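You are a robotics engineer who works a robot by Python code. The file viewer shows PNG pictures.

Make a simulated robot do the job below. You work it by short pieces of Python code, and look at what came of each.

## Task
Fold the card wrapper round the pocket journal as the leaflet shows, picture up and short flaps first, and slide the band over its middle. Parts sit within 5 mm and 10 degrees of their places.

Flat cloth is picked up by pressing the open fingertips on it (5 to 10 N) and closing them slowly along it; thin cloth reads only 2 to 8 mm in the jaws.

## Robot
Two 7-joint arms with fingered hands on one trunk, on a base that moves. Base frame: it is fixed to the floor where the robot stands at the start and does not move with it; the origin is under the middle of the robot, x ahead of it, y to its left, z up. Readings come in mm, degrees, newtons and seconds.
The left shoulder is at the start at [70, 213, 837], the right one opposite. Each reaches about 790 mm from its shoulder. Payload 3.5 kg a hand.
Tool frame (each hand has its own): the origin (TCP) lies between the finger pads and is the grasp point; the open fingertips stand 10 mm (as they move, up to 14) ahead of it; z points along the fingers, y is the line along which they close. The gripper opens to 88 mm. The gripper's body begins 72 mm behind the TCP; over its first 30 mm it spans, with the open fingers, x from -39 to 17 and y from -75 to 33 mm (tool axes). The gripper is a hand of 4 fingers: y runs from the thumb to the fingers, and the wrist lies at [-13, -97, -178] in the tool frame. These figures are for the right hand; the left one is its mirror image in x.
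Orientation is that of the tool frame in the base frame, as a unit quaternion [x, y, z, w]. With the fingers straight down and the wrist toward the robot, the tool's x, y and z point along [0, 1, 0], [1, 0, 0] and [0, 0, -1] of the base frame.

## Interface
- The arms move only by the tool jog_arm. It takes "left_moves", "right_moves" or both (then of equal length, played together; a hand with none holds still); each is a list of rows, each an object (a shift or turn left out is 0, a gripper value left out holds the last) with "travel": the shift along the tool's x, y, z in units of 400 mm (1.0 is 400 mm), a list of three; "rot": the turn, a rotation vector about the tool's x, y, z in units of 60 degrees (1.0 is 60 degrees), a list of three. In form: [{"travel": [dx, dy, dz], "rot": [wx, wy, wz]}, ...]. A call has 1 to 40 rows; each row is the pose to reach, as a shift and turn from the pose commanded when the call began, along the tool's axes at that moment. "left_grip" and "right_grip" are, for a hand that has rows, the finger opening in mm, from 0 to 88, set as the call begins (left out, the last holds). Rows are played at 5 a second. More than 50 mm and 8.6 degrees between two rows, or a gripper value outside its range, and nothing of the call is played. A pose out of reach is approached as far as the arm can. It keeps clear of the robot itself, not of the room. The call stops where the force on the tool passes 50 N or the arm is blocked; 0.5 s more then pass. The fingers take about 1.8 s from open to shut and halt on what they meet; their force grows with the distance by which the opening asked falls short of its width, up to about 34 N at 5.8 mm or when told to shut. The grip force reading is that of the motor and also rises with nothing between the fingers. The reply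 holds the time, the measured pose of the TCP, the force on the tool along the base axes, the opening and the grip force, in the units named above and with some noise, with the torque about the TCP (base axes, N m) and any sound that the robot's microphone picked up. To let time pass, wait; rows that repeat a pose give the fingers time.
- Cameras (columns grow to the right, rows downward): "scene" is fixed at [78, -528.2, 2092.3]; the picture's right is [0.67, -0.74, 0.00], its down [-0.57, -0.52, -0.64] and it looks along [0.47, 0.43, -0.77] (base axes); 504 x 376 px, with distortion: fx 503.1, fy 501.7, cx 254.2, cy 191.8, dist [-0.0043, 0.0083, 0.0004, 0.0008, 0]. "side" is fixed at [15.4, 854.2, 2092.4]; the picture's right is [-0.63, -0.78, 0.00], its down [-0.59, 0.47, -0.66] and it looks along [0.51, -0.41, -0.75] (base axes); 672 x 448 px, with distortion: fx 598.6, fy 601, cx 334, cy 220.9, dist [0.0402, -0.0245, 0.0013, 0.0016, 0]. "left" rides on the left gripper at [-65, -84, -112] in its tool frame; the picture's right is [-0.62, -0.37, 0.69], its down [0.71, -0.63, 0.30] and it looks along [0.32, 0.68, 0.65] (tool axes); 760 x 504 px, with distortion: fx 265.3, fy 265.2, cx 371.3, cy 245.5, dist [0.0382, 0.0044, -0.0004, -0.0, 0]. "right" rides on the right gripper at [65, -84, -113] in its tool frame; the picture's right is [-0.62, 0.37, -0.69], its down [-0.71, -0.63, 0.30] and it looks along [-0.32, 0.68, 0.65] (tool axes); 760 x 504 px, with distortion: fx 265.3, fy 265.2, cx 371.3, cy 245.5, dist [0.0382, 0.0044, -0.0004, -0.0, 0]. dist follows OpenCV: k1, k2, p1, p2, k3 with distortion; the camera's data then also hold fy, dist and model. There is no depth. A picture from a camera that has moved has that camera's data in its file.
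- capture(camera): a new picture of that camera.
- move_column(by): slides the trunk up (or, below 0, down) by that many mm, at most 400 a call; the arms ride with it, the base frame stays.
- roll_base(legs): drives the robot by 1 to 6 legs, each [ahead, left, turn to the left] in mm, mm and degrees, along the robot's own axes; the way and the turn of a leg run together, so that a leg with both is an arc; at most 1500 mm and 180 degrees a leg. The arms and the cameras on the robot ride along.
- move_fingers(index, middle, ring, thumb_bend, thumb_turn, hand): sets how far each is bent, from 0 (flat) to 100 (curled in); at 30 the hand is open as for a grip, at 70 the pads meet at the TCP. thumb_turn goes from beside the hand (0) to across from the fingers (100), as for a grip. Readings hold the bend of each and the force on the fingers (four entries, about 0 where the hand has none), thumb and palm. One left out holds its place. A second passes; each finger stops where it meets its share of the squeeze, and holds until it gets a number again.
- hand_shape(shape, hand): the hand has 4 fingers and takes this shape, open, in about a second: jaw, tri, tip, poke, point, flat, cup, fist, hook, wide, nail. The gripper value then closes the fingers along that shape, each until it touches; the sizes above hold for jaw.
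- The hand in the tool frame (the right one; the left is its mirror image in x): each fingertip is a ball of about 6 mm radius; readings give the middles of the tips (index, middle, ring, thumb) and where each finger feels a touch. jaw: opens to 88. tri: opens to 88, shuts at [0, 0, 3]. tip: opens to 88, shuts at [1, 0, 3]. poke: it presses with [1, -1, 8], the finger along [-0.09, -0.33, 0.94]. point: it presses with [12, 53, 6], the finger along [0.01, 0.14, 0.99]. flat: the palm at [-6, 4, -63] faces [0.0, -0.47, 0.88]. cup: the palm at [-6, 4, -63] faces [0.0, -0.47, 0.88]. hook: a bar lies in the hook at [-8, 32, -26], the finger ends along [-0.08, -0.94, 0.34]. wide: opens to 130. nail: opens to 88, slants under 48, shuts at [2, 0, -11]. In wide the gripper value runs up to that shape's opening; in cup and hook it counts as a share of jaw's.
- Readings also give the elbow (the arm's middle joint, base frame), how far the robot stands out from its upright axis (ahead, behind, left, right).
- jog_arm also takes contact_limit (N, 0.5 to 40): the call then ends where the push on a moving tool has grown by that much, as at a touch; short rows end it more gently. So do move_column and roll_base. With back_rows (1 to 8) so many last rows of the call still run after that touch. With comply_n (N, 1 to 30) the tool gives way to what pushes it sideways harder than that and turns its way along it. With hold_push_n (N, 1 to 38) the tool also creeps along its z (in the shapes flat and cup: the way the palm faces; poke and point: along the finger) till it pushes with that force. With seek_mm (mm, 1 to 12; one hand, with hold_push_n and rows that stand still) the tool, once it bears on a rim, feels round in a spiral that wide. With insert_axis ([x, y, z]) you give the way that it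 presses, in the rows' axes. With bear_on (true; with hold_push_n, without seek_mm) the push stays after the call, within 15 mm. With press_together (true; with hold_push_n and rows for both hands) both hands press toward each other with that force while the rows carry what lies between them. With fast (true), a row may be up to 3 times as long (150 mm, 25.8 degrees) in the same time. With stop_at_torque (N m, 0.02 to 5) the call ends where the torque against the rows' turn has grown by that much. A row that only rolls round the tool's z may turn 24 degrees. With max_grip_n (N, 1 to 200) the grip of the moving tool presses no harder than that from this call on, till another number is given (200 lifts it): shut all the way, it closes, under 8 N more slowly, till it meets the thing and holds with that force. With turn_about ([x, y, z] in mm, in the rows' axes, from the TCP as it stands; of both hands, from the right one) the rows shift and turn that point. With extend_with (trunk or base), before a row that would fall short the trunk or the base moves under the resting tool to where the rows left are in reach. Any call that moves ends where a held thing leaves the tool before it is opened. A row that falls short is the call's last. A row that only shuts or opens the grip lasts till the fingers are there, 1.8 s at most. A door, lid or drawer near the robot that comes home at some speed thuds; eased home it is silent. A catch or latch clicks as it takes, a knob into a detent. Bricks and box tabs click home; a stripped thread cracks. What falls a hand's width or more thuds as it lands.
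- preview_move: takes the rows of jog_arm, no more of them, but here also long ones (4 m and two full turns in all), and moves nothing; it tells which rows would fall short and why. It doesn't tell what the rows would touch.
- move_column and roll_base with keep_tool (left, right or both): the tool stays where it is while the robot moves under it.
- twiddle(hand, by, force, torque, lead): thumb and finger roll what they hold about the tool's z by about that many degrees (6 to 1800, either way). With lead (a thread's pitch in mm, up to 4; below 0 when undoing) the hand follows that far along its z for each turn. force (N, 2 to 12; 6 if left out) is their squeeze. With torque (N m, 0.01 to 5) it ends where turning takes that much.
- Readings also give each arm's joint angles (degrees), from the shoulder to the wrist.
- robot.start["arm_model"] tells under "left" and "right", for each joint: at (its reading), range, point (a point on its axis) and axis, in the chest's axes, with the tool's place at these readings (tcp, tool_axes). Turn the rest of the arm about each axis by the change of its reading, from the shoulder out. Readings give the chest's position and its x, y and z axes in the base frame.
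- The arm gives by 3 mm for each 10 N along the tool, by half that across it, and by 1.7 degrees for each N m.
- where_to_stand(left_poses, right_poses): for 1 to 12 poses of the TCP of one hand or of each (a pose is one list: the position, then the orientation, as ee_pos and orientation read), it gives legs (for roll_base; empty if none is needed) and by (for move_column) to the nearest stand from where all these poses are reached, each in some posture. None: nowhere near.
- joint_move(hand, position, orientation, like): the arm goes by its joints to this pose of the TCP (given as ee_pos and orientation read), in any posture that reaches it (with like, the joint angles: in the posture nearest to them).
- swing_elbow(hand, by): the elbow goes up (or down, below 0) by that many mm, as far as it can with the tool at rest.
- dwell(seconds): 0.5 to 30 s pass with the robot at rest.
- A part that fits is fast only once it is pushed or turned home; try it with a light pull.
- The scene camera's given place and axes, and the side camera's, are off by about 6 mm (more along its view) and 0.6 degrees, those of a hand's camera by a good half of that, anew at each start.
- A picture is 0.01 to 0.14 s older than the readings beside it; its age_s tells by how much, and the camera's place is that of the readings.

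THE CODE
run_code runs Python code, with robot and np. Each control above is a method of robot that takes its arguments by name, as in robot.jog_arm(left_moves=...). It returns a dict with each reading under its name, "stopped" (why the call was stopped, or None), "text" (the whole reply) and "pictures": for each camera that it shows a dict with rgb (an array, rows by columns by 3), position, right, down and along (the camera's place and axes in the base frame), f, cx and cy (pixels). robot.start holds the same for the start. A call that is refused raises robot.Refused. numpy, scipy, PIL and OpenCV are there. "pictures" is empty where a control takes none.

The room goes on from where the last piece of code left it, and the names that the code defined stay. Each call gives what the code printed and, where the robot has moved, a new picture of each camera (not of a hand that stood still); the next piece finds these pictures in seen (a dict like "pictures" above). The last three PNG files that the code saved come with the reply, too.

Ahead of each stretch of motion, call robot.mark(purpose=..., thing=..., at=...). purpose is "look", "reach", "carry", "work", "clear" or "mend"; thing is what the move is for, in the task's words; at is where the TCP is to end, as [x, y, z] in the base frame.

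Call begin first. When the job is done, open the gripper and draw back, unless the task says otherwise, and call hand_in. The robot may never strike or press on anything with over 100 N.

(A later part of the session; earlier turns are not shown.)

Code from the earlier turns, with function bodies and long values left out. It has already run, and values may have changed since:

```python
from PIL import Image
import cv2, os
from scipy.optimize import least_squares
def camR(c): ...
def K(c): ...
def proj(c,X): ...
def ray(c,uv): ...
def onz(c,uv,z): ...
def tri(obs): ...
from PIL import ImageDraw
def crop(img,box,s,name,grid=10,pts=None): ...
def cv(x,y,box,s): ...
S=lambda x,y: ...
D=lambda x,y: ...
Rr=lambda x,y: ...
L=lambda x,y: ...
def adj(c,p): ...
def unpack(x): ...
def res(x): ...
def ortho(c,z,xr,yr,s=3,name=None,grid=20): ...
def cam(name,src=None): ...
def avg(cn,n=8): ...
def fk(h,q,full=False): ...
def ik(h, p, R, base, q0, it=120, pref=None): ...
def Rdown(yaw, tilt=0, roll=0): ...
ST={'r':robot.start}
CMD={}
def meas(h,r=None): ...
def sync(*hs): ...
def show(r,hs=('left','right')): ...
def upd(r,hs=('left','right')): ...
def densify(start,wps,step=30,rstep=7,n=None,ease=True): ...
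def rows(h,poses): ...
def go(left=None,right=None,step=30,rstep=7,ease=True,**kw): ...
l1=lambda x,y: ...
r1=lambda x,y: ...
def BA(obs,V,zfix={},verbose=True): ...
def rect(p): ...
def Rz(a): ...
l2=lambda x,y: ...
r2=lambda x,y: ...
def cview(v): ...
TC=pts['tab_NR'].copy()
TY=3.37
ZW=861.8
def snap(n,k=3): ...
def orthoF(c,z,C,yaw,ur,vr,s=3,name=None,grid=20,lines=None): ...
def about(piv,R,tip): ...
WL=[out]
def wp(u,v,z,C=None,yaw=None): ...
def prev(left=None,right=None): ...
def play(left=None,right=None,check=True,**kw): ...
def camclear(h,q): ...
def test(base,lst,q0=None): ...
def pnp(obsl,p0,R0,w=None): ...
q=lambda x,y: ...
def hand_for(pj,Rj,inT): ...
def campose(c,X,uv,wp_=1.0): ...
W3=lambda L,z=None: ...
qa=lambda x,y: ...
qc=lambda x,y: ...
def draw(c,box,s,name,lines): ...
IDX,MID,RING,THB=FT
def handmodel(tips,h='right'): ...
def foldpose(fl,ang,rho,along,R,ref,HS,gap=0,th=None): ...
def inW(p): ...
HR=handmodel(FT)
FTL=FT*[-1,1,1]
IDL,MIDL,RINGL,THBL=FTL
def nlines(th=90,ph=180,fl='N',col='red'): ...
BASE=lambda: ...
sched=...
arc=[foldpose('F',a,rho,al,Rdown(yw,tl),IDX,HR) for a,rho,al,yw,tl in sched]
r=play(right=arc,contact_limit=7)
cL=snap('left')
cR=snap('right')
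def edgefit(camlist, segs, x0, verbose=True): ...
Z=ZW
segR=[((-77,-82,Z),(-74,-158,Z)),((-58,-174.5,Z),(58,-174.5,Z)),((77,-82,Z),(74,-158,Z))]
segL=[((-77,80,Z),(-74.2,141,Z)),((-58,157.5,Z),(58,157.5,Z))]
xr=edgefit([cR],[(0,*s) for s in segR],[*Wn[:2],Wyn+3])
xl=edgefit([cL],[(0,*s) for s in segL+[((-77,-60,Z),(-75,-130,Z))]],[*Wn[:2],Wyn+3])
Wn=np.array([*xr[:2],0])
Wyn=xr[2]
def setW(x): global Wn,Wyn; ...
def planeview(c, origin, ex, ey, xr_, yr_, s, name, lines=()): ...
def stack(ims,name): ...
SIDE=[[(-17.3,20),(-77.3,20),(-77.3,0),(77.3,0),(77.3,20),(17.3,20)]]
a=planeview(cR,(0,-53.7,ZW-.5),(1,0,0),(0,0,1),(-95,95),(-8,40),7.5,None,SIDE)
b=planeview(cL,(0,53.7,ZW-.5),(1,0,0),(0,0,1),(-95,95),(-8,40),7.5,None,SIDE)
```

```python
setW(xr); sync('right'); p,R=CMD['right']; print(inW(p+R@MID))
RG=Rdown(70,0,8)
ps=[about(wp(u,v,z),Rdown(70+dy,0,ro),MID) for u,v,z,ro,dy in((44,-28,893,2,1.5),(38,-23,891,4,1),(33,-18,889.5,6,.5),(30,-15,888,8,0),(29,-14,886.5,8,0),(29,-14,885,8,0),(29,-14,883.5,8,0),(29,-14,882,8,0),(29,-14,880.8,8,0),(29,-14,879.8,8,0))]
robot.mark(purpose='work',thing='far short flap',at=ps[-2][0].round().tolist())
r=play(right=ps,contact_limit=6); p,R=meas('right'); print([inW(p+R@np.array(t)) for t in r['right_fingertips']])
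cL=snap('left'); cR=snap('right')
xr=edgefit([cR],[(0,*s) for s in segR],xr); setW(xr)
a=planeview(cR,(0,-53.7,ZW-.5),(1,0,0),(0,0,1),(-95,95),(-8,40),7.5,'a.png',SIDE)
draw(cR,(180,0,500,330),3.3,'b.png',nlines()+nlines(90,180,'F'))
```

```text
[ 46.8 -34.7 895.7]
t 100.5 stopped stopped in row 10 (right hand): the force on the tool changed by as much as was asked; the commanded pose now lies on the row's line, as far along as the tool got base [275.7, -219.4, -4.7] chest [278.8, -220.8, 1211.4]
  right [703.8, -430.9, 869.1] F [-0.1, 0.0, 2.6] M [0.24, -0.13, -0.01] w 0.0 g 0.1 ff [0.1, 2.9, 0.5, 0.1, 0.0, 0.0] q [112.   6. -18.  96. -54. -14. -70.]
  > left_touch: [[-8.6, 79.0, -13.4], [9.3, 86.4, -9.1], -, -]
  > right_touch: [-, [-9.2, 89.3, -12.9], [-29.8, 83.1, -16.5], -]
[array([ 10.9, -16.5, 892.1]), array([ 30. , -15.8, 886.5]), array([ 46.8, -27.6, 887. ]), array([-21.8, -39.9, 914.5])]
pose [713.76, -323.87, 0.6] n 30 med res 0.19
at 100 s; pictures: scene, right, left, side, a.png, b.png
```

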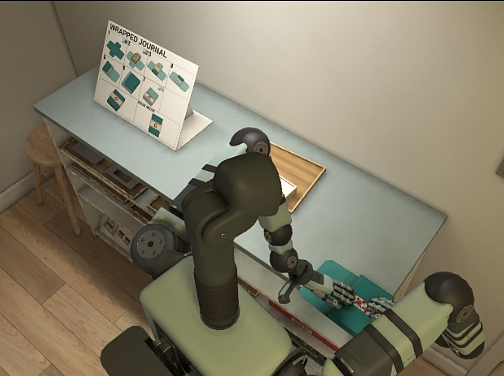

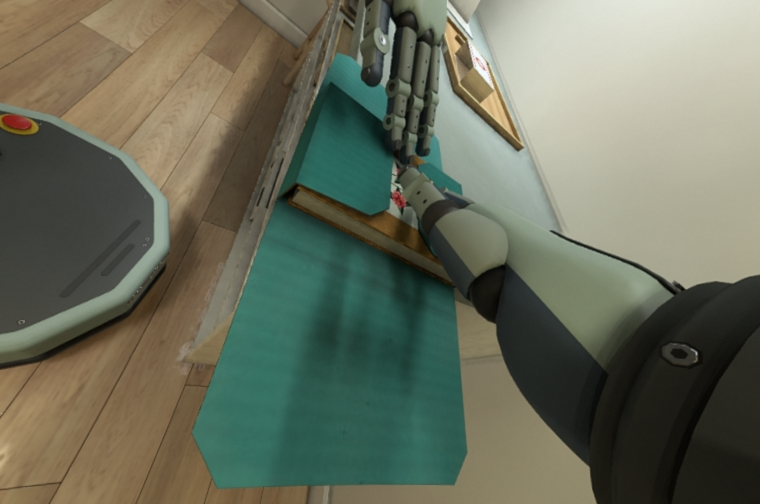

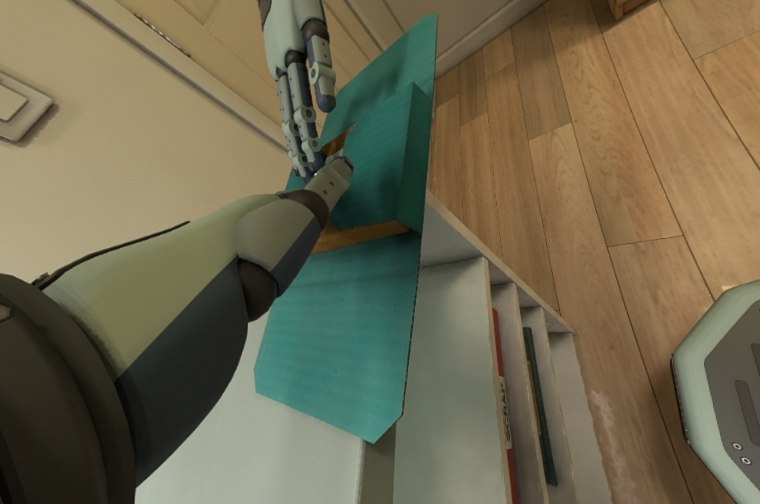

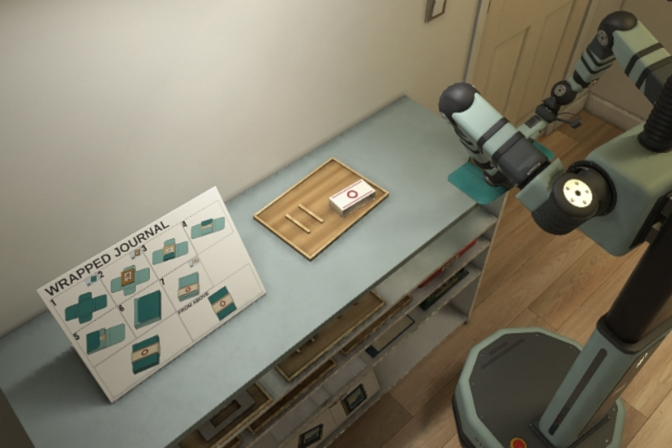

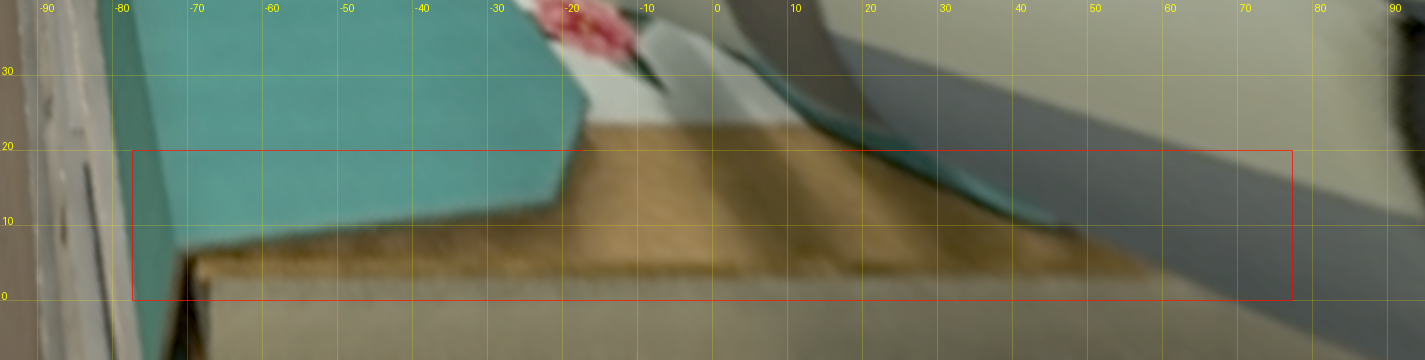

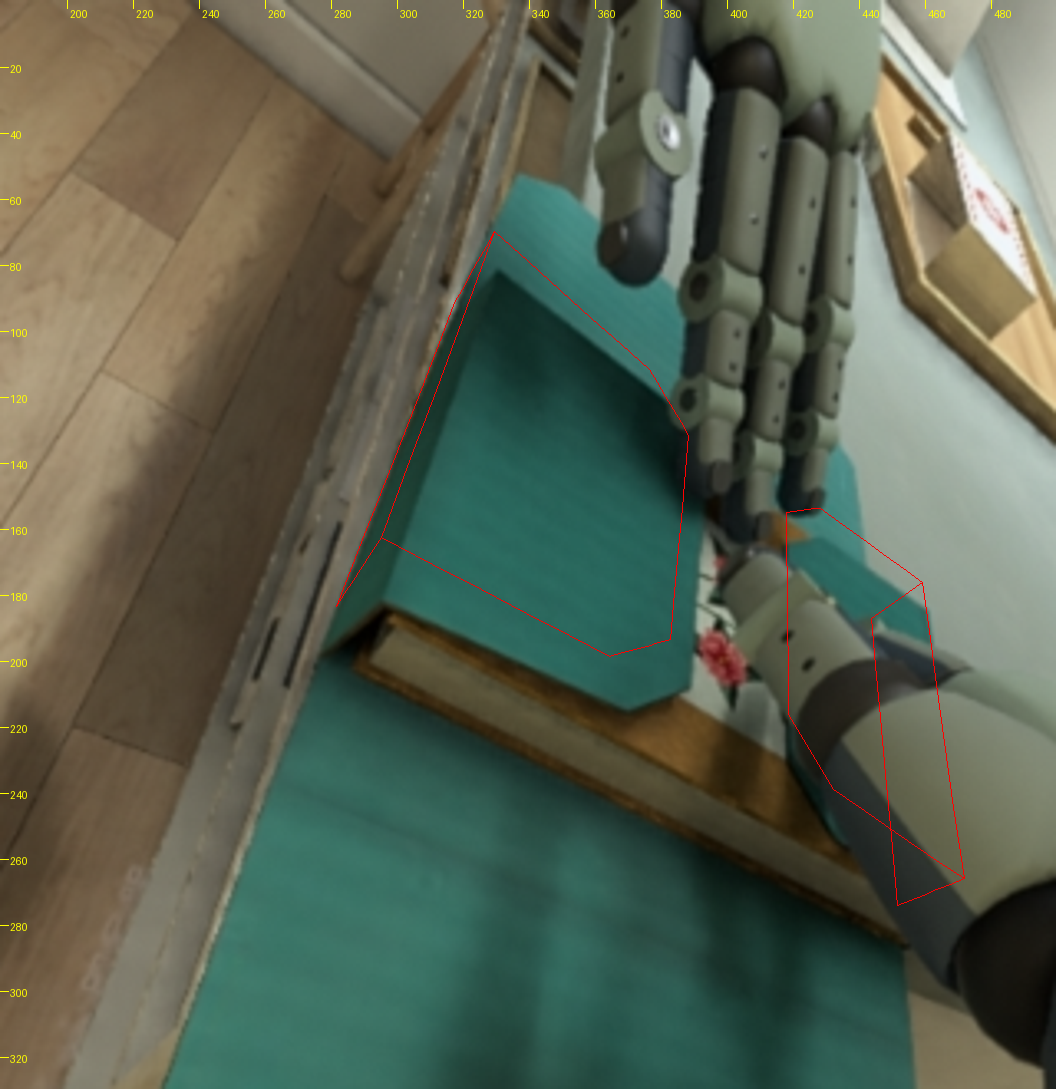

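```python
r=ST['r']; show(r); print(r['left_fingertips'],r['left_bend'])
setW([715,-336.8,0.5])
orthoF(cR,ZW,Wn,Wyn,(-100,100),(-190,170),3.5,'a.png',10,WL); orthoF(cL,ZW,Wn,Wyn,(-100,100),(-190,170),3.5,'b.png',10,WL)
```

```text
t 100.5 stopped stopped in row 10 (right hand): the force on the tool changed by as much as was asked; the commanded pose now lies on the row's line, as far along as the tool got base [275.7, -219.4, -4.7] chest [278.8, -220.8, 1211.4]
  left [654.4, -248.1, 867.6] F [0.9, 0.0, 4.1] M [-0.28, -0.23, 0.0] w 0.0 g 0.1 ff [0.4, 3.7, 0.1, 0.0, 0.0, 0.0] q [111.  10.  29. 124.  -2.  35. -51.]
  right [703.8, -430.9, 869.1] F [-0.1, 0.0, 2.6] M [0.24, -0.13, -0.01] w 0.0 g 0.1 ff [0.1, 2.9, 0.5, 0.1, 0.0, 0.0] q [112.   6. -18.  96. -54. -14. -70.]
  > left_touch: [[-8.6, 79.0, -13.4], [9.3, 86.4, -9.1], -, -]
  > right_touch: [-, [-9.2, 89.3, -12.9], [-29.8, 83.1, -16.5], -]
[[-10.1, 79.0, -17.5], [9.1, 87.3, -12.6], [26.7, 80.9, -20.4], [-33.9, 46.9, -38.9]] [1.0, 1.0, 0.0, 70.0, 0.0]
at 100 s; pictures: a.png, b.png
```

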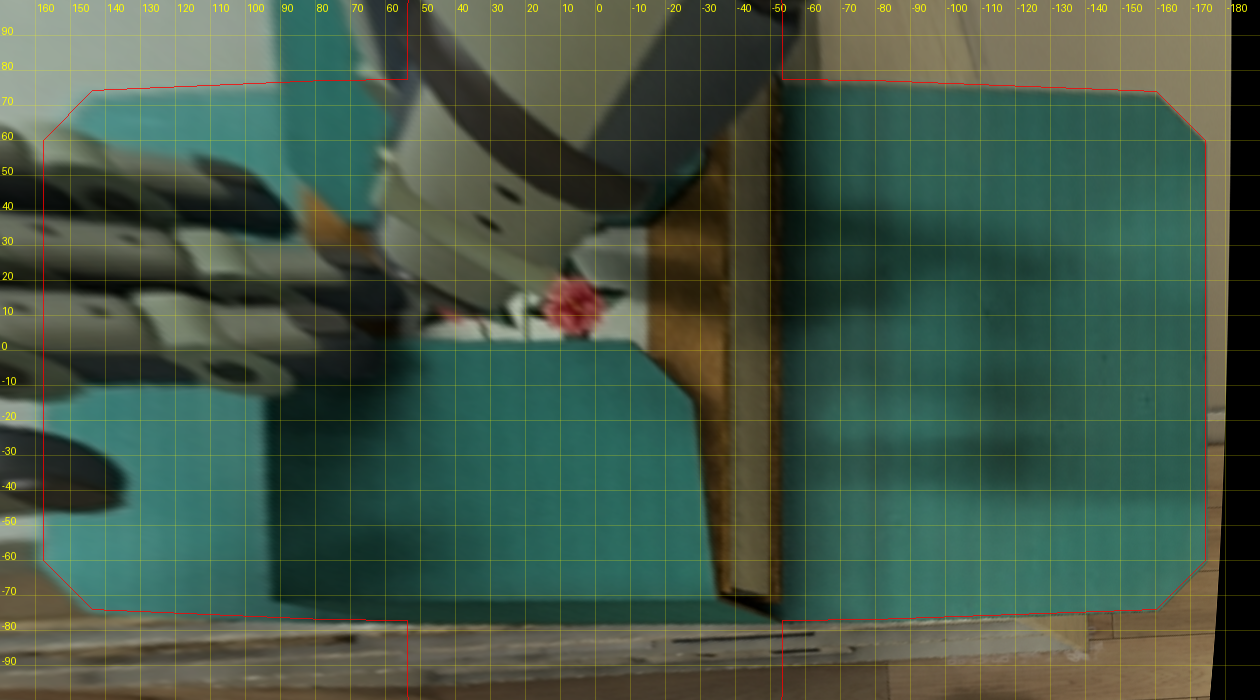

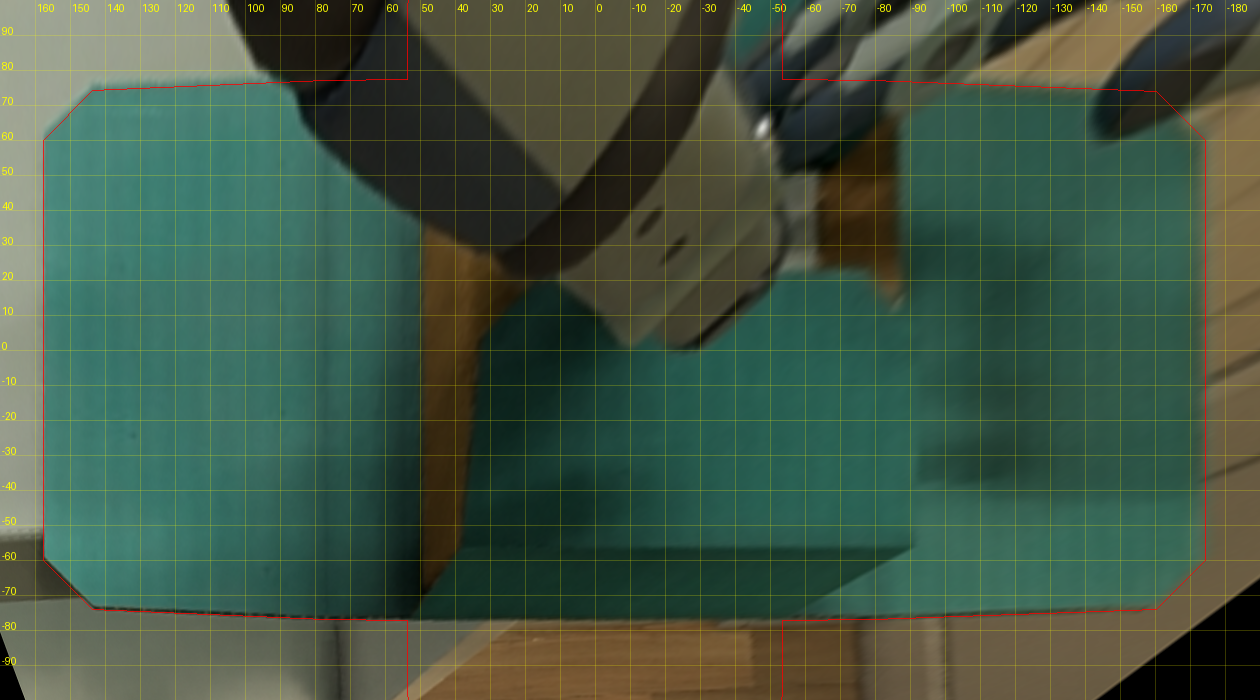

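```python
sync(); pr,Rr_=CMD['right']; pl,Rl=CMD['left']; print(inW(pl+Rl@MIDL))
RP=Rdown(-75,0,0)
lf=[about(wp(u,v,z),Rdown(yw,0,ro),MIDL) for u,v,z,yw,ro in((1,25.5,883,-52,-4),(1,25.5,886,-52,-4),(1,24,888.5,-56,-3),(1,21,889,-62,-2),(1,18,889,-68,-1),(1,15,889,-73,0),(1,14,889,-75,0))]
rt=[(pr-[0,0,dz],Rr_) for dz in (1,2,3,3,3,3,3)]
robot.mark(purpose='mend',thing='near short flap',at=lf[-1][0].round().tolist())
r=play(left=lf,right=rt); p,R=meas('left'); print([inW(p+R@np.array(t)) for t in r['left_fingertips']])
cL=snap('left'); cR=snap('right')
planeview(cR,(0,-53.7,ZW-.5),(1,0,0),(0,0,1),(-95,95),(-8,50),7.5,'a.png',SIDE)
crop(cR['rgb'],(260,40,480,300),4.5,'b.png',20)
```

```text
[  2.5  24.6 886.4]
t 102.4 stopped None base [275.7, -219.3, -4.7] chest [280.0, -221.8, 1212.2]
  left [683.4, -237.9, 872.7] F [1.0, -0.4, 0.6] M [-0.03, -0.01, 0.01] w 80.6 g 0.0 ff [0.5, 0.0, 0.0, 0.0, 0.0, 0.1] q [114.  10.  25. 114.  -8.   9. -72.]
  right [703.5, -431.0, 867.1] F [-1.1, -1.0, 7.3] M [0.6, -0.34, 0.05] w 0.0 g 0.0 ff [0.1, 4.8, 2.4, 0.0, 0.0, 0.0] q [111.   7. -18.  96. -55. -14. -71.]
  > left_touch: [[-8.8, 79.0, -13.8], -, -, -]
  > right_touch: [-, [-8.8, 89.5, -11.9], [-28.3, 81.0, -15.1], -]
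[array([-20.9,  20. , 889.4]), array([  0.8,  14.7, 887. ]), array([ 15.3,  27.1, 891.9]), array([-51.6,  45.1, 911.4])]
at 102 s; pictures: scene, left, side, a.png, b.png
```

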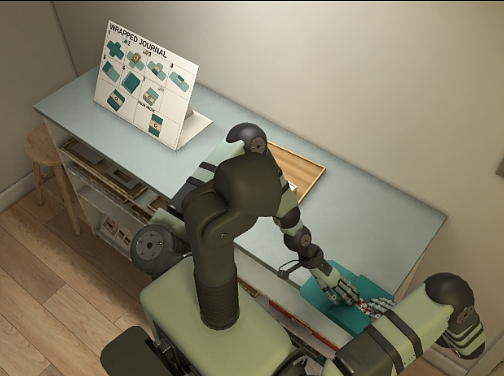

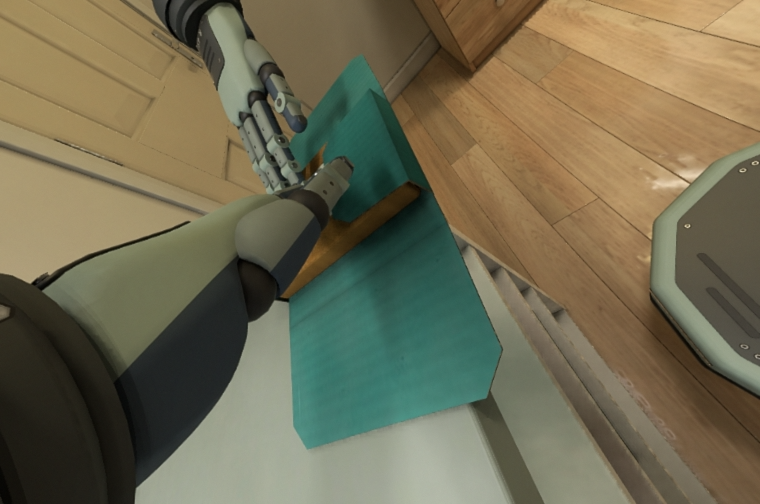

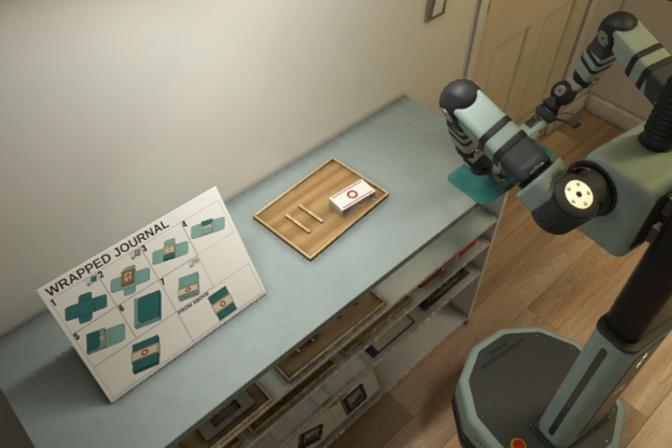

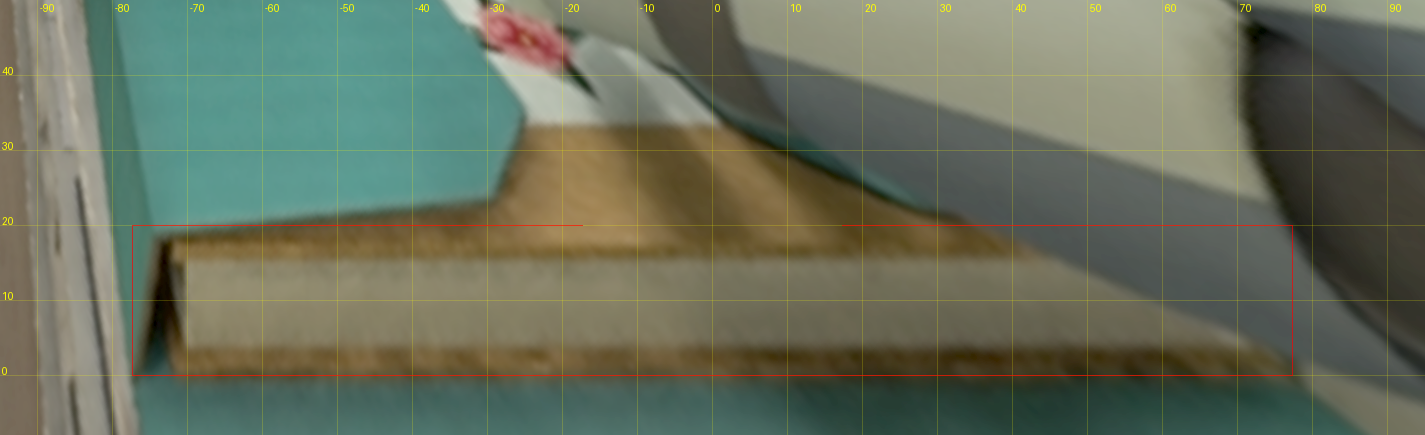

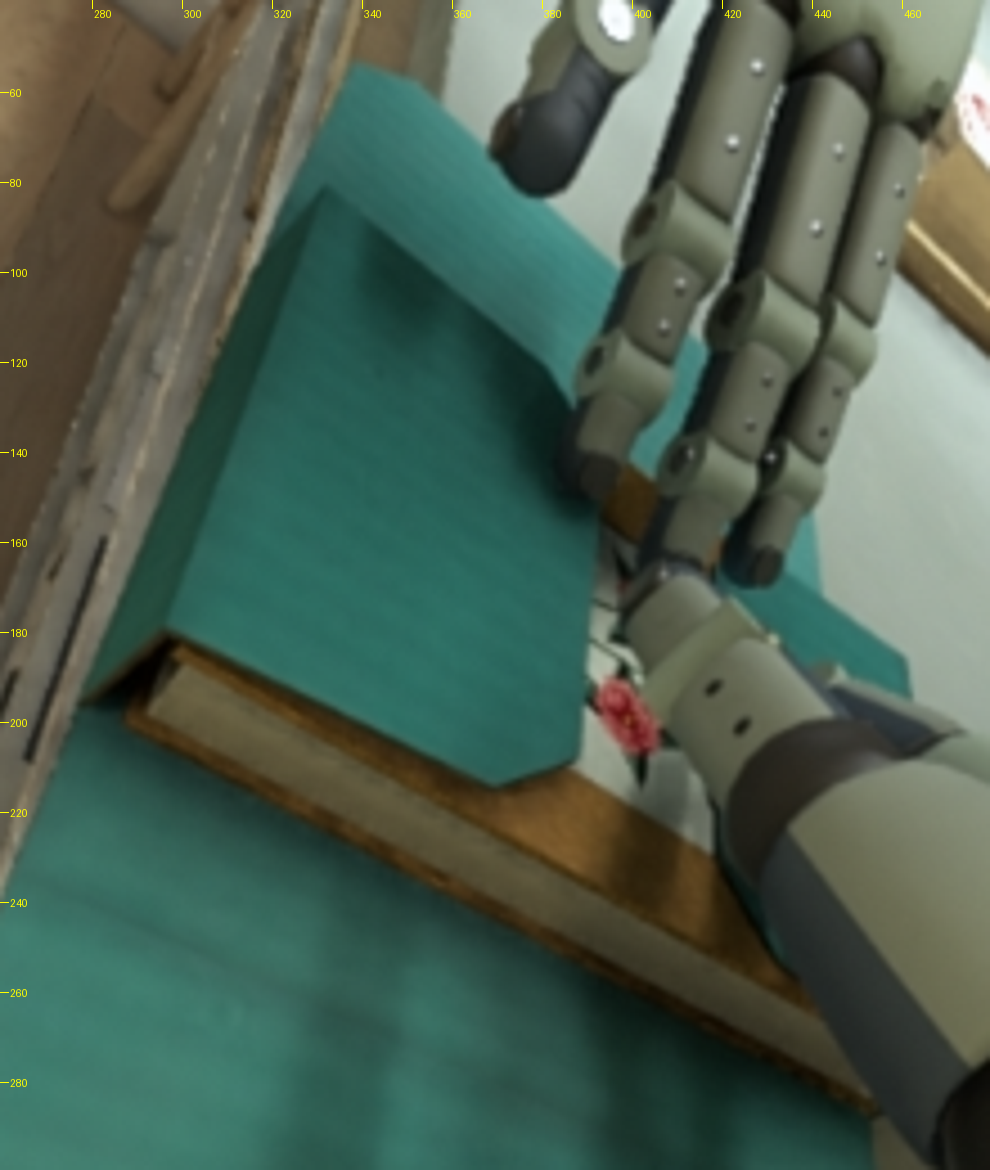

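```python
lf=[about(wp(u,13,z),Rdown(yw,0,ro),MIDL) for u,z,yw,ro in((0,889,-77,-4),(-2,889,-79,-8),(-5,889,-80,-9),(-8,889,-80,-9),(-11,889,-80,-9),(-14,889,-80,-9),(-17,889,-80,-9),(-17,889,-80,-9),(-17,889,-80,-9))]
r=play(left=lf,contact_limit=7); p,R=meas('left'); print([inW(p+R@np.array(t)) for t in r['left_fingertips']]); print([l for l in r['text'].split('\n') if 'mean' in l])
cL=snap('left'); cR=snap('right')
planeview(cR,(0,-53.7,ZW-.5),(1,0,0),(0,0,1),(-95,95),(-8,50),7.5,'a.png',SIDE)
crop(cR['rgb'],(260,40,480,300),4.5,'b.png',20)
```

```text
t 104.8 stopped None base [275.7, -219.3, -4.7] chest [280.3, -221.8, 1212.2]
  left [671.2, -237.2, 872.9] F [0.3, 1.1, 0.9] M [-0.03, 0.01, 0.05] w 0.0 g 0.1 ff [0.6, 0.7, 0.0, 0.1, 0.0, 0.0] q [113.  12.  24. 110. -10.  -4. -72.]
  > left_touch: [[-8.3, 81.1, -16.3], [5.0, 85.0, -18.5], -, -]
  > right_touch: [-, [-9.9, 88.3, -12.5], [-27.4, 82.3, -15.6], -]
[array([-36.8,  18.1, 895.3]), array([-15.7,  13.7, 887.2]), array([ -0.2,  25. , 887.8]), array([-61.7,  48.8, 916.4])]
['left_mean force: [0.64, 0.13, 0.97]', 'right_mean force: [-0.11, -1.27, 7.95]']
at 105 s; pictures: scene, left, side, a.png, b.png
```

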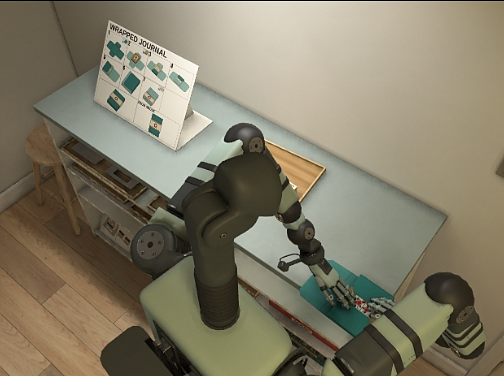

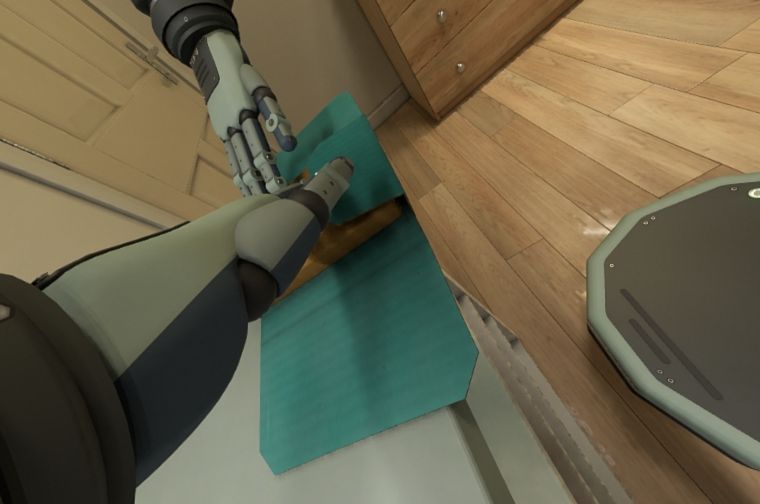

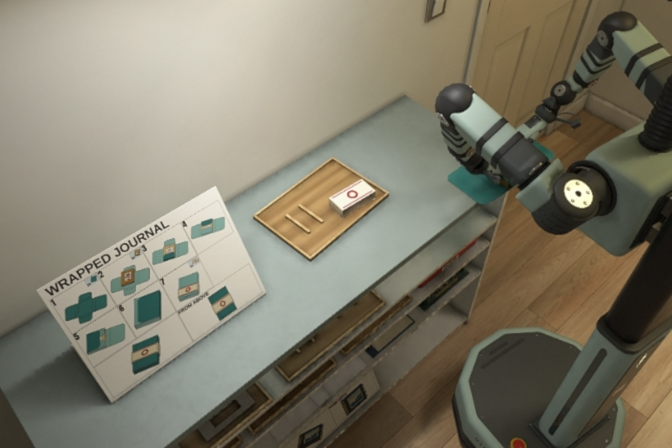

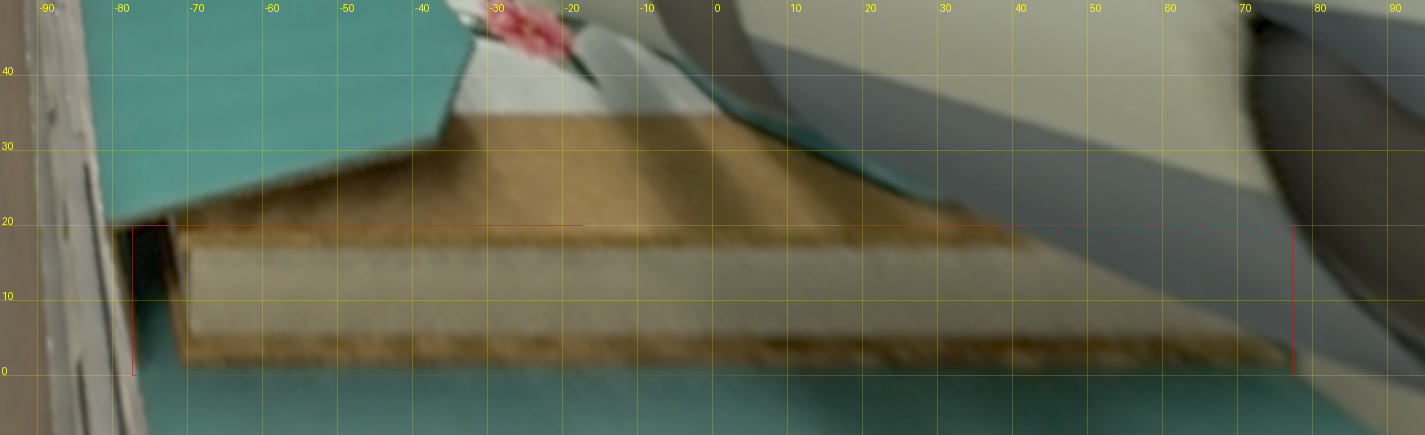

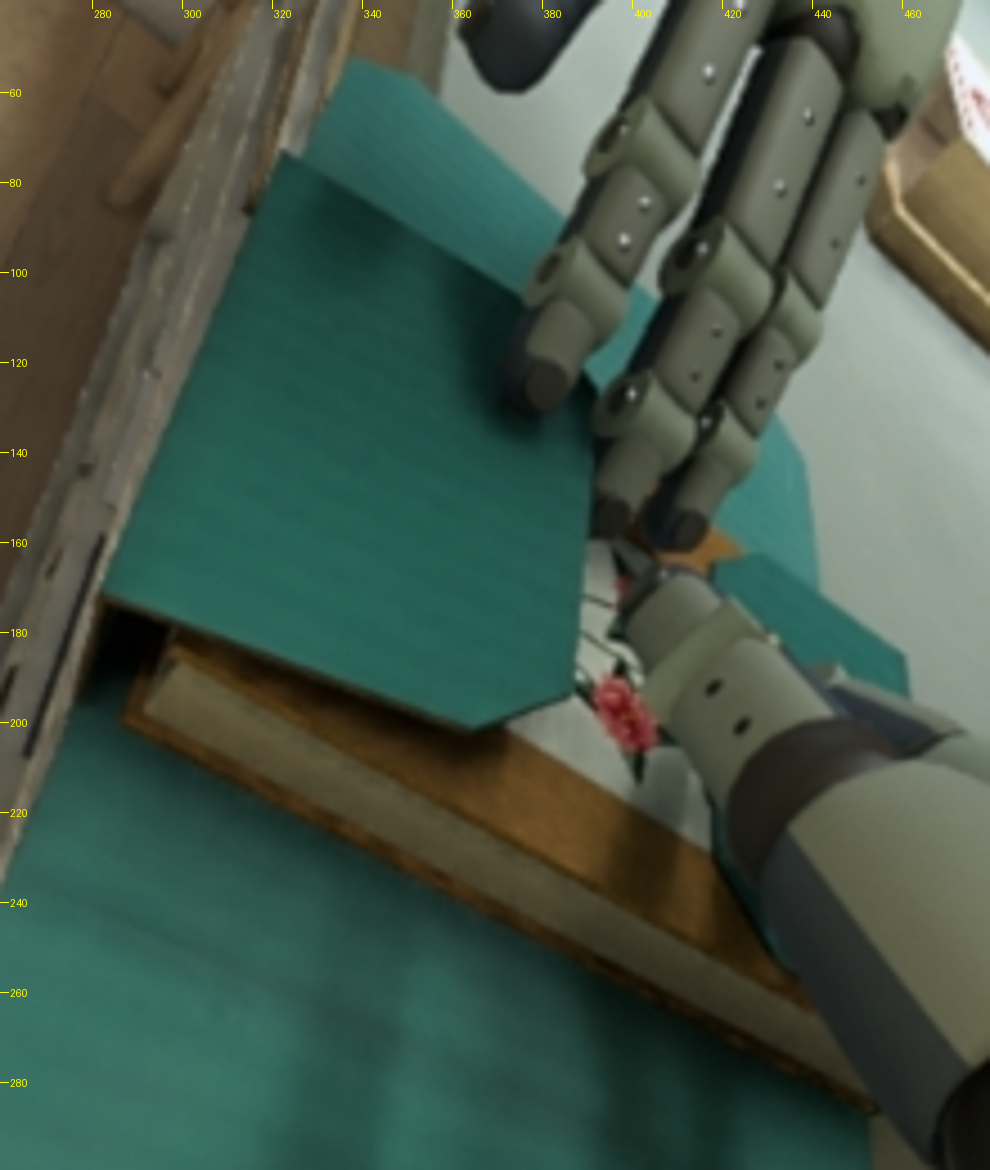

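```python
lf=[about(wp(u,13,889),Rdown(-80,0,ro),MIDL) for u,ro in((-19.5,-8),(-22,-7),(-22.5,-6),(-22.5,-6),(-22.5,-6))]
r=play(left=lf,contact_limit=7); p,R=meas('left'); print([inW(p+R@np.array(t)) for t in r['left_fingertips']]); print([l for l in r['text'].split('\n') if 'mean' in l])
a=planeview(snap('right'),(0,-53.7,ZW-.5),(1,0,0),(0,0,1),(-95,95),(-8,50),7.5,None,SIDE)
lf=[about(wp(u,13,z),Rdown(-80,0,ro),MIDL) for u,z,ro in((-19,889.5,-6),(-15,890,-5),(-11,890.5,-4),(-7,891,-3),(-7,891,-3),(-7,891,-3))]
r=play(left=lf); p,R=meas('left'); print([inW(p+R@np.array(t)) for t in r['left_fingertips']]); print([l for l in r['text'].split('\n') if 'mean' in l])
cR=snap('right')
b=planeview(cR,(0,-53.7,ZW-.5),(1,0,0),(0,0,1),(-95,95),(-8,50),7.5,None,SIDE); stack([a,b],'a.png')
```

```text
t 106.3 stopped None base [275.7, -219.3, -4.7] chest [280.4, -221.8, 1212.2]
  left [666.8, -236.2, 873.9] F [1.8, -1.1, -0.4] M [-0.08, -0.01, 0.11] w 0.0 g 0.1 ff [0.0, 1.7, 0.2, 0.1, 0.0, 0.0] q [113.  12.  24. 112. -10.   0. -74.]
  > left_touch: [-, [4.5, 80.9, -18.5], -, -]
  > right_touch: [-, [-9.6, 88.3, -12.9], [-27.8, 82.3, -16.1], -]
[array([-42.3,  20. , 894.7]), array([-22.9,  16.3, 887. ]), array([ -5.8,  25.7, 890.4]), array([-68.5,  49.7, 916.1])]
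['left_mean force: [1.49, -0.52, 0.88]', 'right_mean force: [-0.08, -1.2, 8.79]']
t 108.0 stopped None base [275.7, -219.3, -4.7] chest [280.3, -221.7, 1212.2]
  left [682.4, -236.3, 874.2] F [0.4, 1.2, -0.7] M [-0.01, 0.02, 0.05] w 0.0 g 0.0 ff [0.2, 0.0, 0.0, 0.1, 0.1, 0.0] q [114.  11.  24. 111. -10.   1. -75.]
  > right_touch: [-, [-9.4, 89.0, -13.4], [-27.8, 81.6, -15.9], -]
[array([-27.7,  19.5, 894.3]), array([ -7.6,  14.5, 888.9]), array([  8.9,  25.3, 892.1]), array([-55.1,  48.9, 914.5])]
['left_mean force: [0.1, 0.21, 0.28]', 'right_mean force: [-0.06, -1.4, 8.03]']
at 108 s; pictures: scene, left, side, a.png
```

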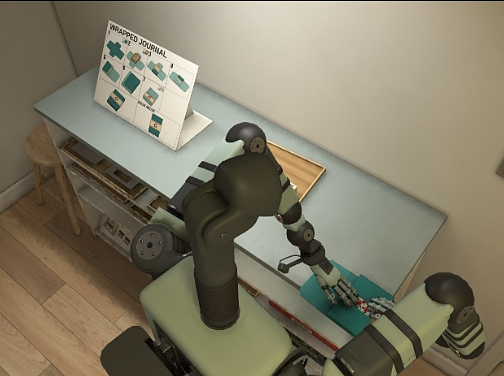

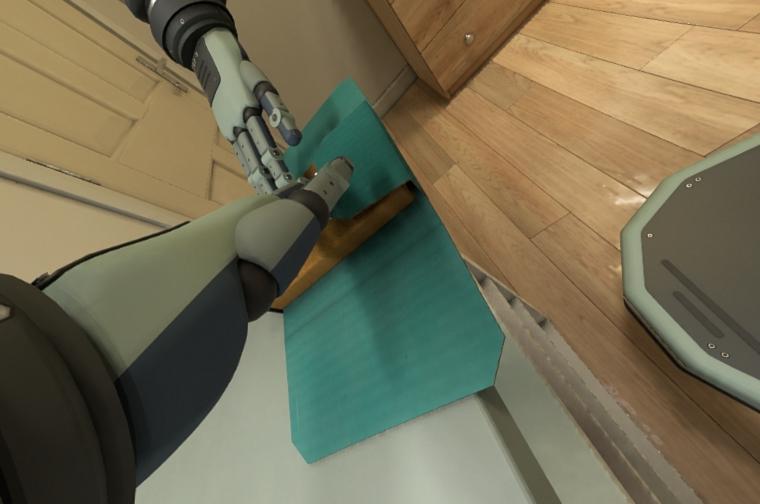

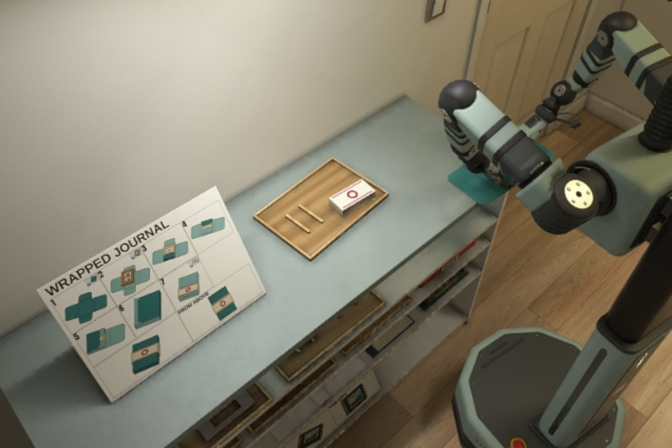

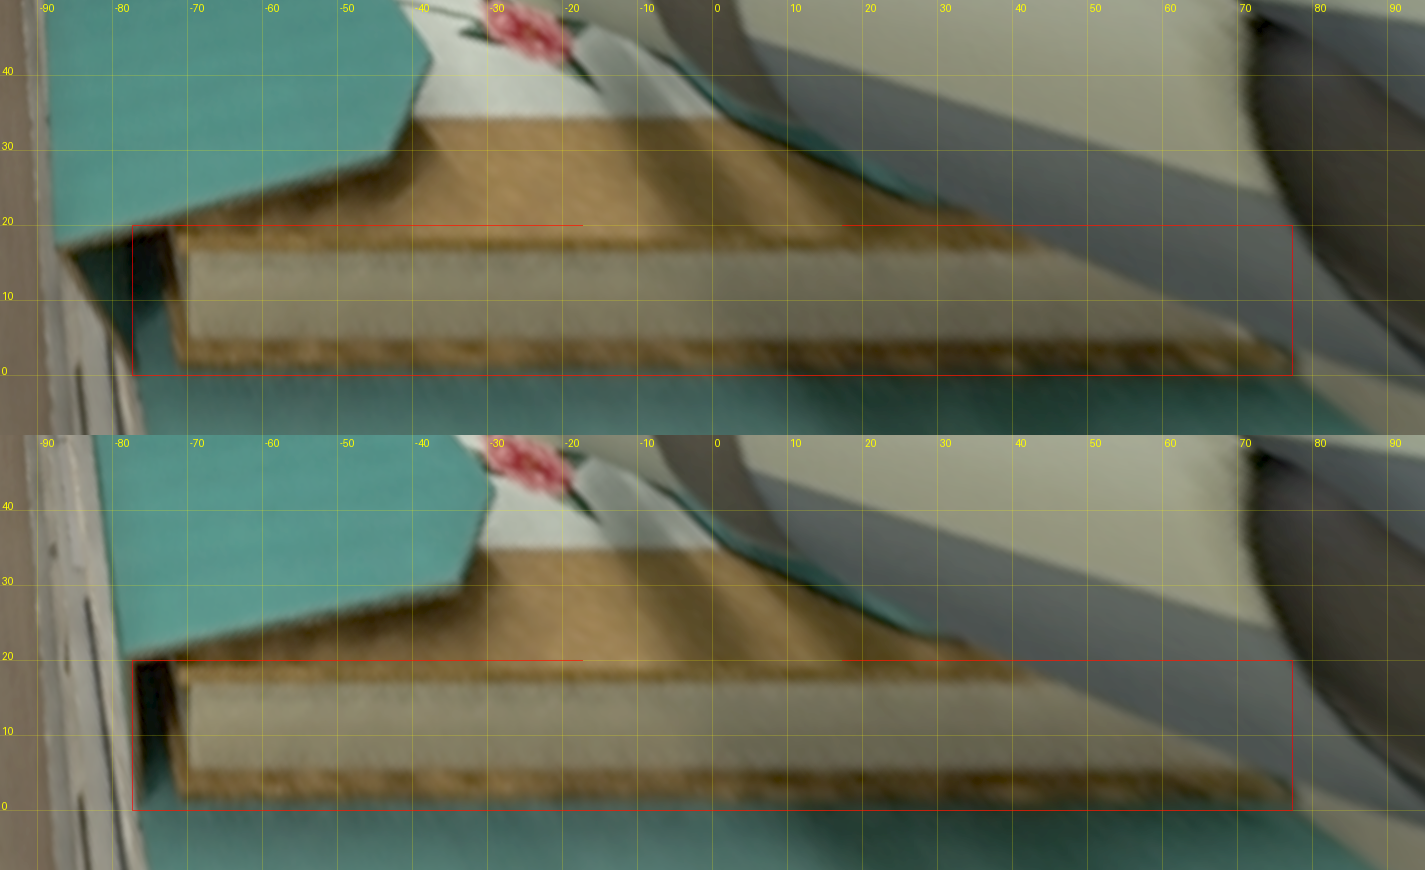

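```python
setW([715.6,-337,0.5]); HL=handmodel(FTL,'left')
def tabclear(p,R,HS):
    c=HS[:,:3]@R.T+p; q=(c-TC)@Rz(TY); d=np.c_[np.maximum(-q[:,0],0),np.maximum(-q[:,1],0),np.maximum(c[:,2]-(ZW-1),0)]
    return (np.linalg.norm(d,axis=1)-HS[:,3]).min()
schedL=[(0,40,-64,-30,3),(6,40,-64,-30,3),(13,40,-64,-30,3),(22,40,-63,-31,3),(32,41,-61,-33,3),(42,42,-57,-35,3),(52,44,-50,-38,2),(62,46,-40,-42,1),(72,48,-29,-46,0),(82,49,-19,-50,0),(92,50,-12,-53,0),(102,50,-8,-55,0),(112,50,-6,-57,0),(122,50,-5,-58,0),(132,50,-5,-58,0),(142,50,-5,-58,0),(151,50,-5,-58,0)]
arcL=[foldpose('L',a,rho,al,Rdown(yw,tl),MIDL,HL) for a,rho,al,yw,tl in schedL]
for s_,(p,R) in zip(schedL,arcL): print(s_[0],inW(p+R@IDL),inW(p+R@MIDL),inW(p+R@RINGL),inW(p+R@THBL),round(tabclear(p,R,HL),1))
RL0=Rdown(-30,3); st=foldpose('L',0,40,-64,RL0,MIDL,HL,gap=6)
pl,Rl=CMD['left']
w=[(pl+[0,3,28],Rl),about(wp(-45,75,925),Rdown(-55,1),MIDL),about(wp(-92,122,885),Rdown(-35,3),MIDL),about(wp(-88,128,838),RL0,MIDL),st]
app=densify(CMD['left'],w,step=24); print(len(app),prev(left=app+arcL))
```

```text
0 [-81.2 105.6 841.6] [-64.  117.3 836.3] [-61.4 137.6 840.1] [-123.5  101.8  858.5] 5.8
6 [-81.2 107.5 851.6] [-64.  119.2 846.3] [-61.4 139.5 850. ] [-123.5  103.7  868.5] 5.7
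13 [-81.2 108.  863.5] [-64.  119.6 858.2] [-61.4 140.  862. ] [-123.5  104.1  880.5] 5.7
22 [-80.4 107.4 875.1] [-63.  118.8 869.7] [-60.1 139.  873.5] [-122.8  104.3  892. ] 10.3
32 [-78.8 106.5 886.4] [-61.  117.3 881. ] [-57.4 137.4 884.8] [-121.3  104.9  903.3] 17.5
42 [-75.2 104.6 896.3] [-57.  114.7 891. ] [-52.7 134.7 894.7] [-117.7  104.4  913.2] 25.1
52 [-68.6 100.5 908.1] [-50.  109.7 902.6] [-44.6 129.4 906.5] [-110.8  102.4  925.6] 35.5
62 [-59.1  93.8 919.2] [-40.  101.8 913.6] [-33.2 121.  917.7] [-100.9   98.4  937.4] 46.5
72 [-48.6  84.5 929. ] [-29.   91.2 923.2] [-20.8 109.8 927.4] [-89.7  91.8 947.7] 56.1
82 [-39.   72.6 935.6] [-19.   77.9 929.8] [ -9.5  96.  934. ] [-79.5  82.8 954.3] 62.7
92 [-32.2  60.1 939.4] [-12.   64.4 933.6] [ -1.6  81.9 937.8] [-72.1  72.4 958.1] 66.5
102 [-28.4  50.2 939.9] [ -8.   53.8 934.1] [  3.   70.9 938.3] [-67.8  63.9 958.6] 67.0
112 [-26.5  40.5 938.2] [ -6.   43.3 932.4] [  5.6  60.1 936.6] [-65.4  55.5 956.9] 65.3
122 [-25.5  32.1 935.1] [ -5.   34.6 929.3] [  6.9  51.1 933.5] [-64.2  47.8 953.8] 62.2
132 [-25.5  24.4 930.8] [ -5.   26.9 925. ] [  6.9  43.5 929.2] [-64.2  40.1 949.5] 57.9
142 [-25.5  17.6 925.2] [ -5.   20.1 919.4] [  6.9  36.6 923.6] [-64.2  33.3 943.9] 52.3
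151 [-25.5  12.4 919.3] [ -5.   14.9 913.5] [  6.9  31.4 917.7] [-64.2  28.1 938. ] 46.4
left hand would fall short: row 8, 9, 10, 11, 20, 21, 22, 23, 24, 25, 26, 27, 28, 29, 30, 31, 32 (row 8: joint 4 at its end (1 is at the shoulder); short by 16.0 mm and 3.0 degrees; another posture of the arm reaches the last pose; with extend_with the robot looks for a place from which the rows are in reach)
left fingertips at the last pose, as now bent (base frame): [[689.0, -324.0, 916.0], [710.0, -321.0, 911.0], [721.0, -306.0, 915.0], [651.0, -308.0, 934.0]]
15 False
at 108 s; pictures: scene, side
```

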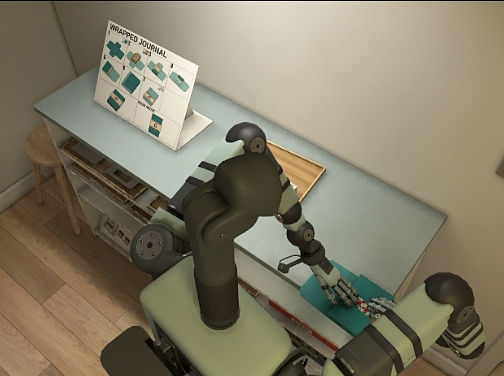

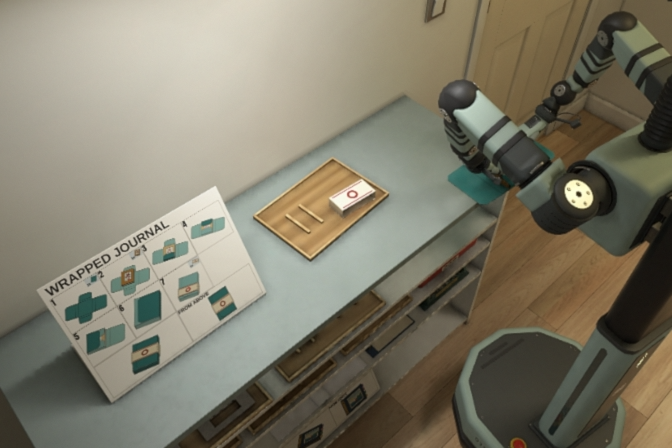

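```python
schedL=[(0,58,-60,-58,5),(6,58,-60,-58,5),(13,58,-60,-58,5),(22,57,-59,-58,5),(32,56,-56,-58,5),(42,55,-49,-58,4),(52,54,-39,-58,3),(62,53,-28,-58,2),(72,53,-17,-58,1),(82,52,-8,-58,0),(92,52,-2,-59,0),(102,52,2,-60,0),(112,52,3,-60,0),(122,52,3,-60,0),(132,52,3,-60,0),(142,52,3,-60,0),(151,52,3,-60,0)]
def Lpose(a,rho,al,yw,tl,gap=0):
    R=Rdown(yw,tl); ref=RINGL+(MIDL-RINGL)*np.clip((a-20)/50,0,1)
    al2=al+((R@(ref-RINGL))@Rz(Wyn))[0]
    return foldpose('L',a,rho-np.clip((a-20)/50,0,1)*2,al2,R,ref,HL,gap)
arcL=[Lpose(*s_) for s_ in schedL]
for s_,(p,R) in zip(schedL,arcL): print(s_[0],inW(p+R@IDL),inW(p+R@MIDL),inW(p+R@RINGL),inW(p+R@THBL),round(tabclear(p,R,HL),1))
RL0=Rdown(-58,5); st=Lpose(*schedL[0],gap=6); zs=(st[0]+RL0@RINGL)[2]
w=[(pl+[0,3,28],Rl),about(wp(-15,110,925),Rdown(-70,2),RINGL),about(wp(-62,182,880),Rdown(-62,5),RINGL),about(wp(-65,184,zs+8),RL0,RINGL),about(wp(-63,160,zs),RL0,RINGL),st]
app=densify(CMD['left'],w,step=24); print(len(app),prev(left=app+arcL))
def flatLclear(p,R):
    c=(HL[:,:3]@R.T+p-Wn)@Rz(Wyn); poly=np.array([(-77,55),(-74.2,143.5),(-60,157.5),(60,157.5),(77,55)],'f4')
    d=np.array([max(0,-cv2.pointPolygonTest(poly,(float(a),float(b)),True)) for a,b,_ in c]); return (np.hypot(d,c[:,2]-ZW+.5)-HL[:,3]).min()
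print([(round(tabclear(p,R,HL)),round(flatLclear(p,R))) for p,R in app])
```

```text
0 [-92.5 116.4 836. ] [-71.7 118.5 831. ] [-60.  135.3 834.5] [-132.   133.3  851.7] 4.4
6 [-92.5 118.3 848.5] [-71.7 120.4 843.5] [-60.  137.2 847. ] [-132.   135.3  864.2] 4.3
13 [-92.5 118.5 862.7] [-71.7 120.6 857.7] [-60.  137.4 861.2] [-132.   135.5  878.4] 4.3
22 [-91.5 115.7 878.9] [-70.7 117.8 873.9] [-59.  134.6 877.4] [-131.   132.7  894.6] 13.0
32 [-88.5 113.8 892.6] [-67.7 115.9 887.5] [-56.  132.7 891. ] [-128.   130.7  908.3] 24.7
42 [-81.5 108.7 906.1] [-60.8 110.9 900.9] [-49.  127.7 904.5] [-120.8  125.4  922.4] 35.7
52 [-71.5 105.5 914.5] [-50.8 107.7 909.1] [-39.  124.4 912.9] [-110.7  121.9  931.4] 42.1
62 [-60.5  96.6 924.6] [-39.8  99.  919.1] [-28.  115.6 923. ] [-99.5 112.9 942.1] 52.0
72 [-49.4  85.8 933. ] [-28.9  88.2 927.4] [-17.  104.8 931.4] [-88.3 101.7 951.1] 60.3
82 [-40.4  72.8 937. ] [-19.9  75.3 931.2] [ -8.   91.9 935.4] [-79.1  88.5 955.7] 64.1
92 [-34.8  60.1 939.4] [-14.2  62.3 933.6] [ -2.   78.6 937.8] [-73.2  76.5 958.1] 66.5
102 [-31.1  50.3 939.5] [-10.5  52.1 933.7] [  2.   68.2 937.9] [-69.2  67.3 958.2] 66.6
112 [-30.1  41.1 938. ] [ -9.5  42.9 932.2] [  3.   59.  936.4] [-68.2  58.1 956.7] 65.1
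122 [-30.1  32.8 935.1] [ -9.5  34.6 929.3] [  3.   50.7 933.5] [-68.2  49.8 953.8] 62.2
132 [-30.1  25.1 930.8] [ -9.5  26.9 925. ] [  3.   43.  929.2] [-68.2  42.2 949.5] 57.9
142 [-30.1  18.3 925.2] [ -9.5  20.1 919.4] [  3.   36.2 923.6] [-68.2  35.3 943.9] 52.3
151 [-30.1  13.1 919.3] [ -9.5  14.9 913.5] [  3.   31.  917.7] [-68.2  30.1 938. ] 46.4
16 True
[(31, 44), (50, 59), (52, 58), (53, 54), (54, 53), (54, 53), (52, 51), (44, 43), (34, 32), (23, 21), (10, 13), (7, 19), (7, 28), (6, 21), (5, 14), (4, 11)]
at 108 s; pictures: scene, side
```

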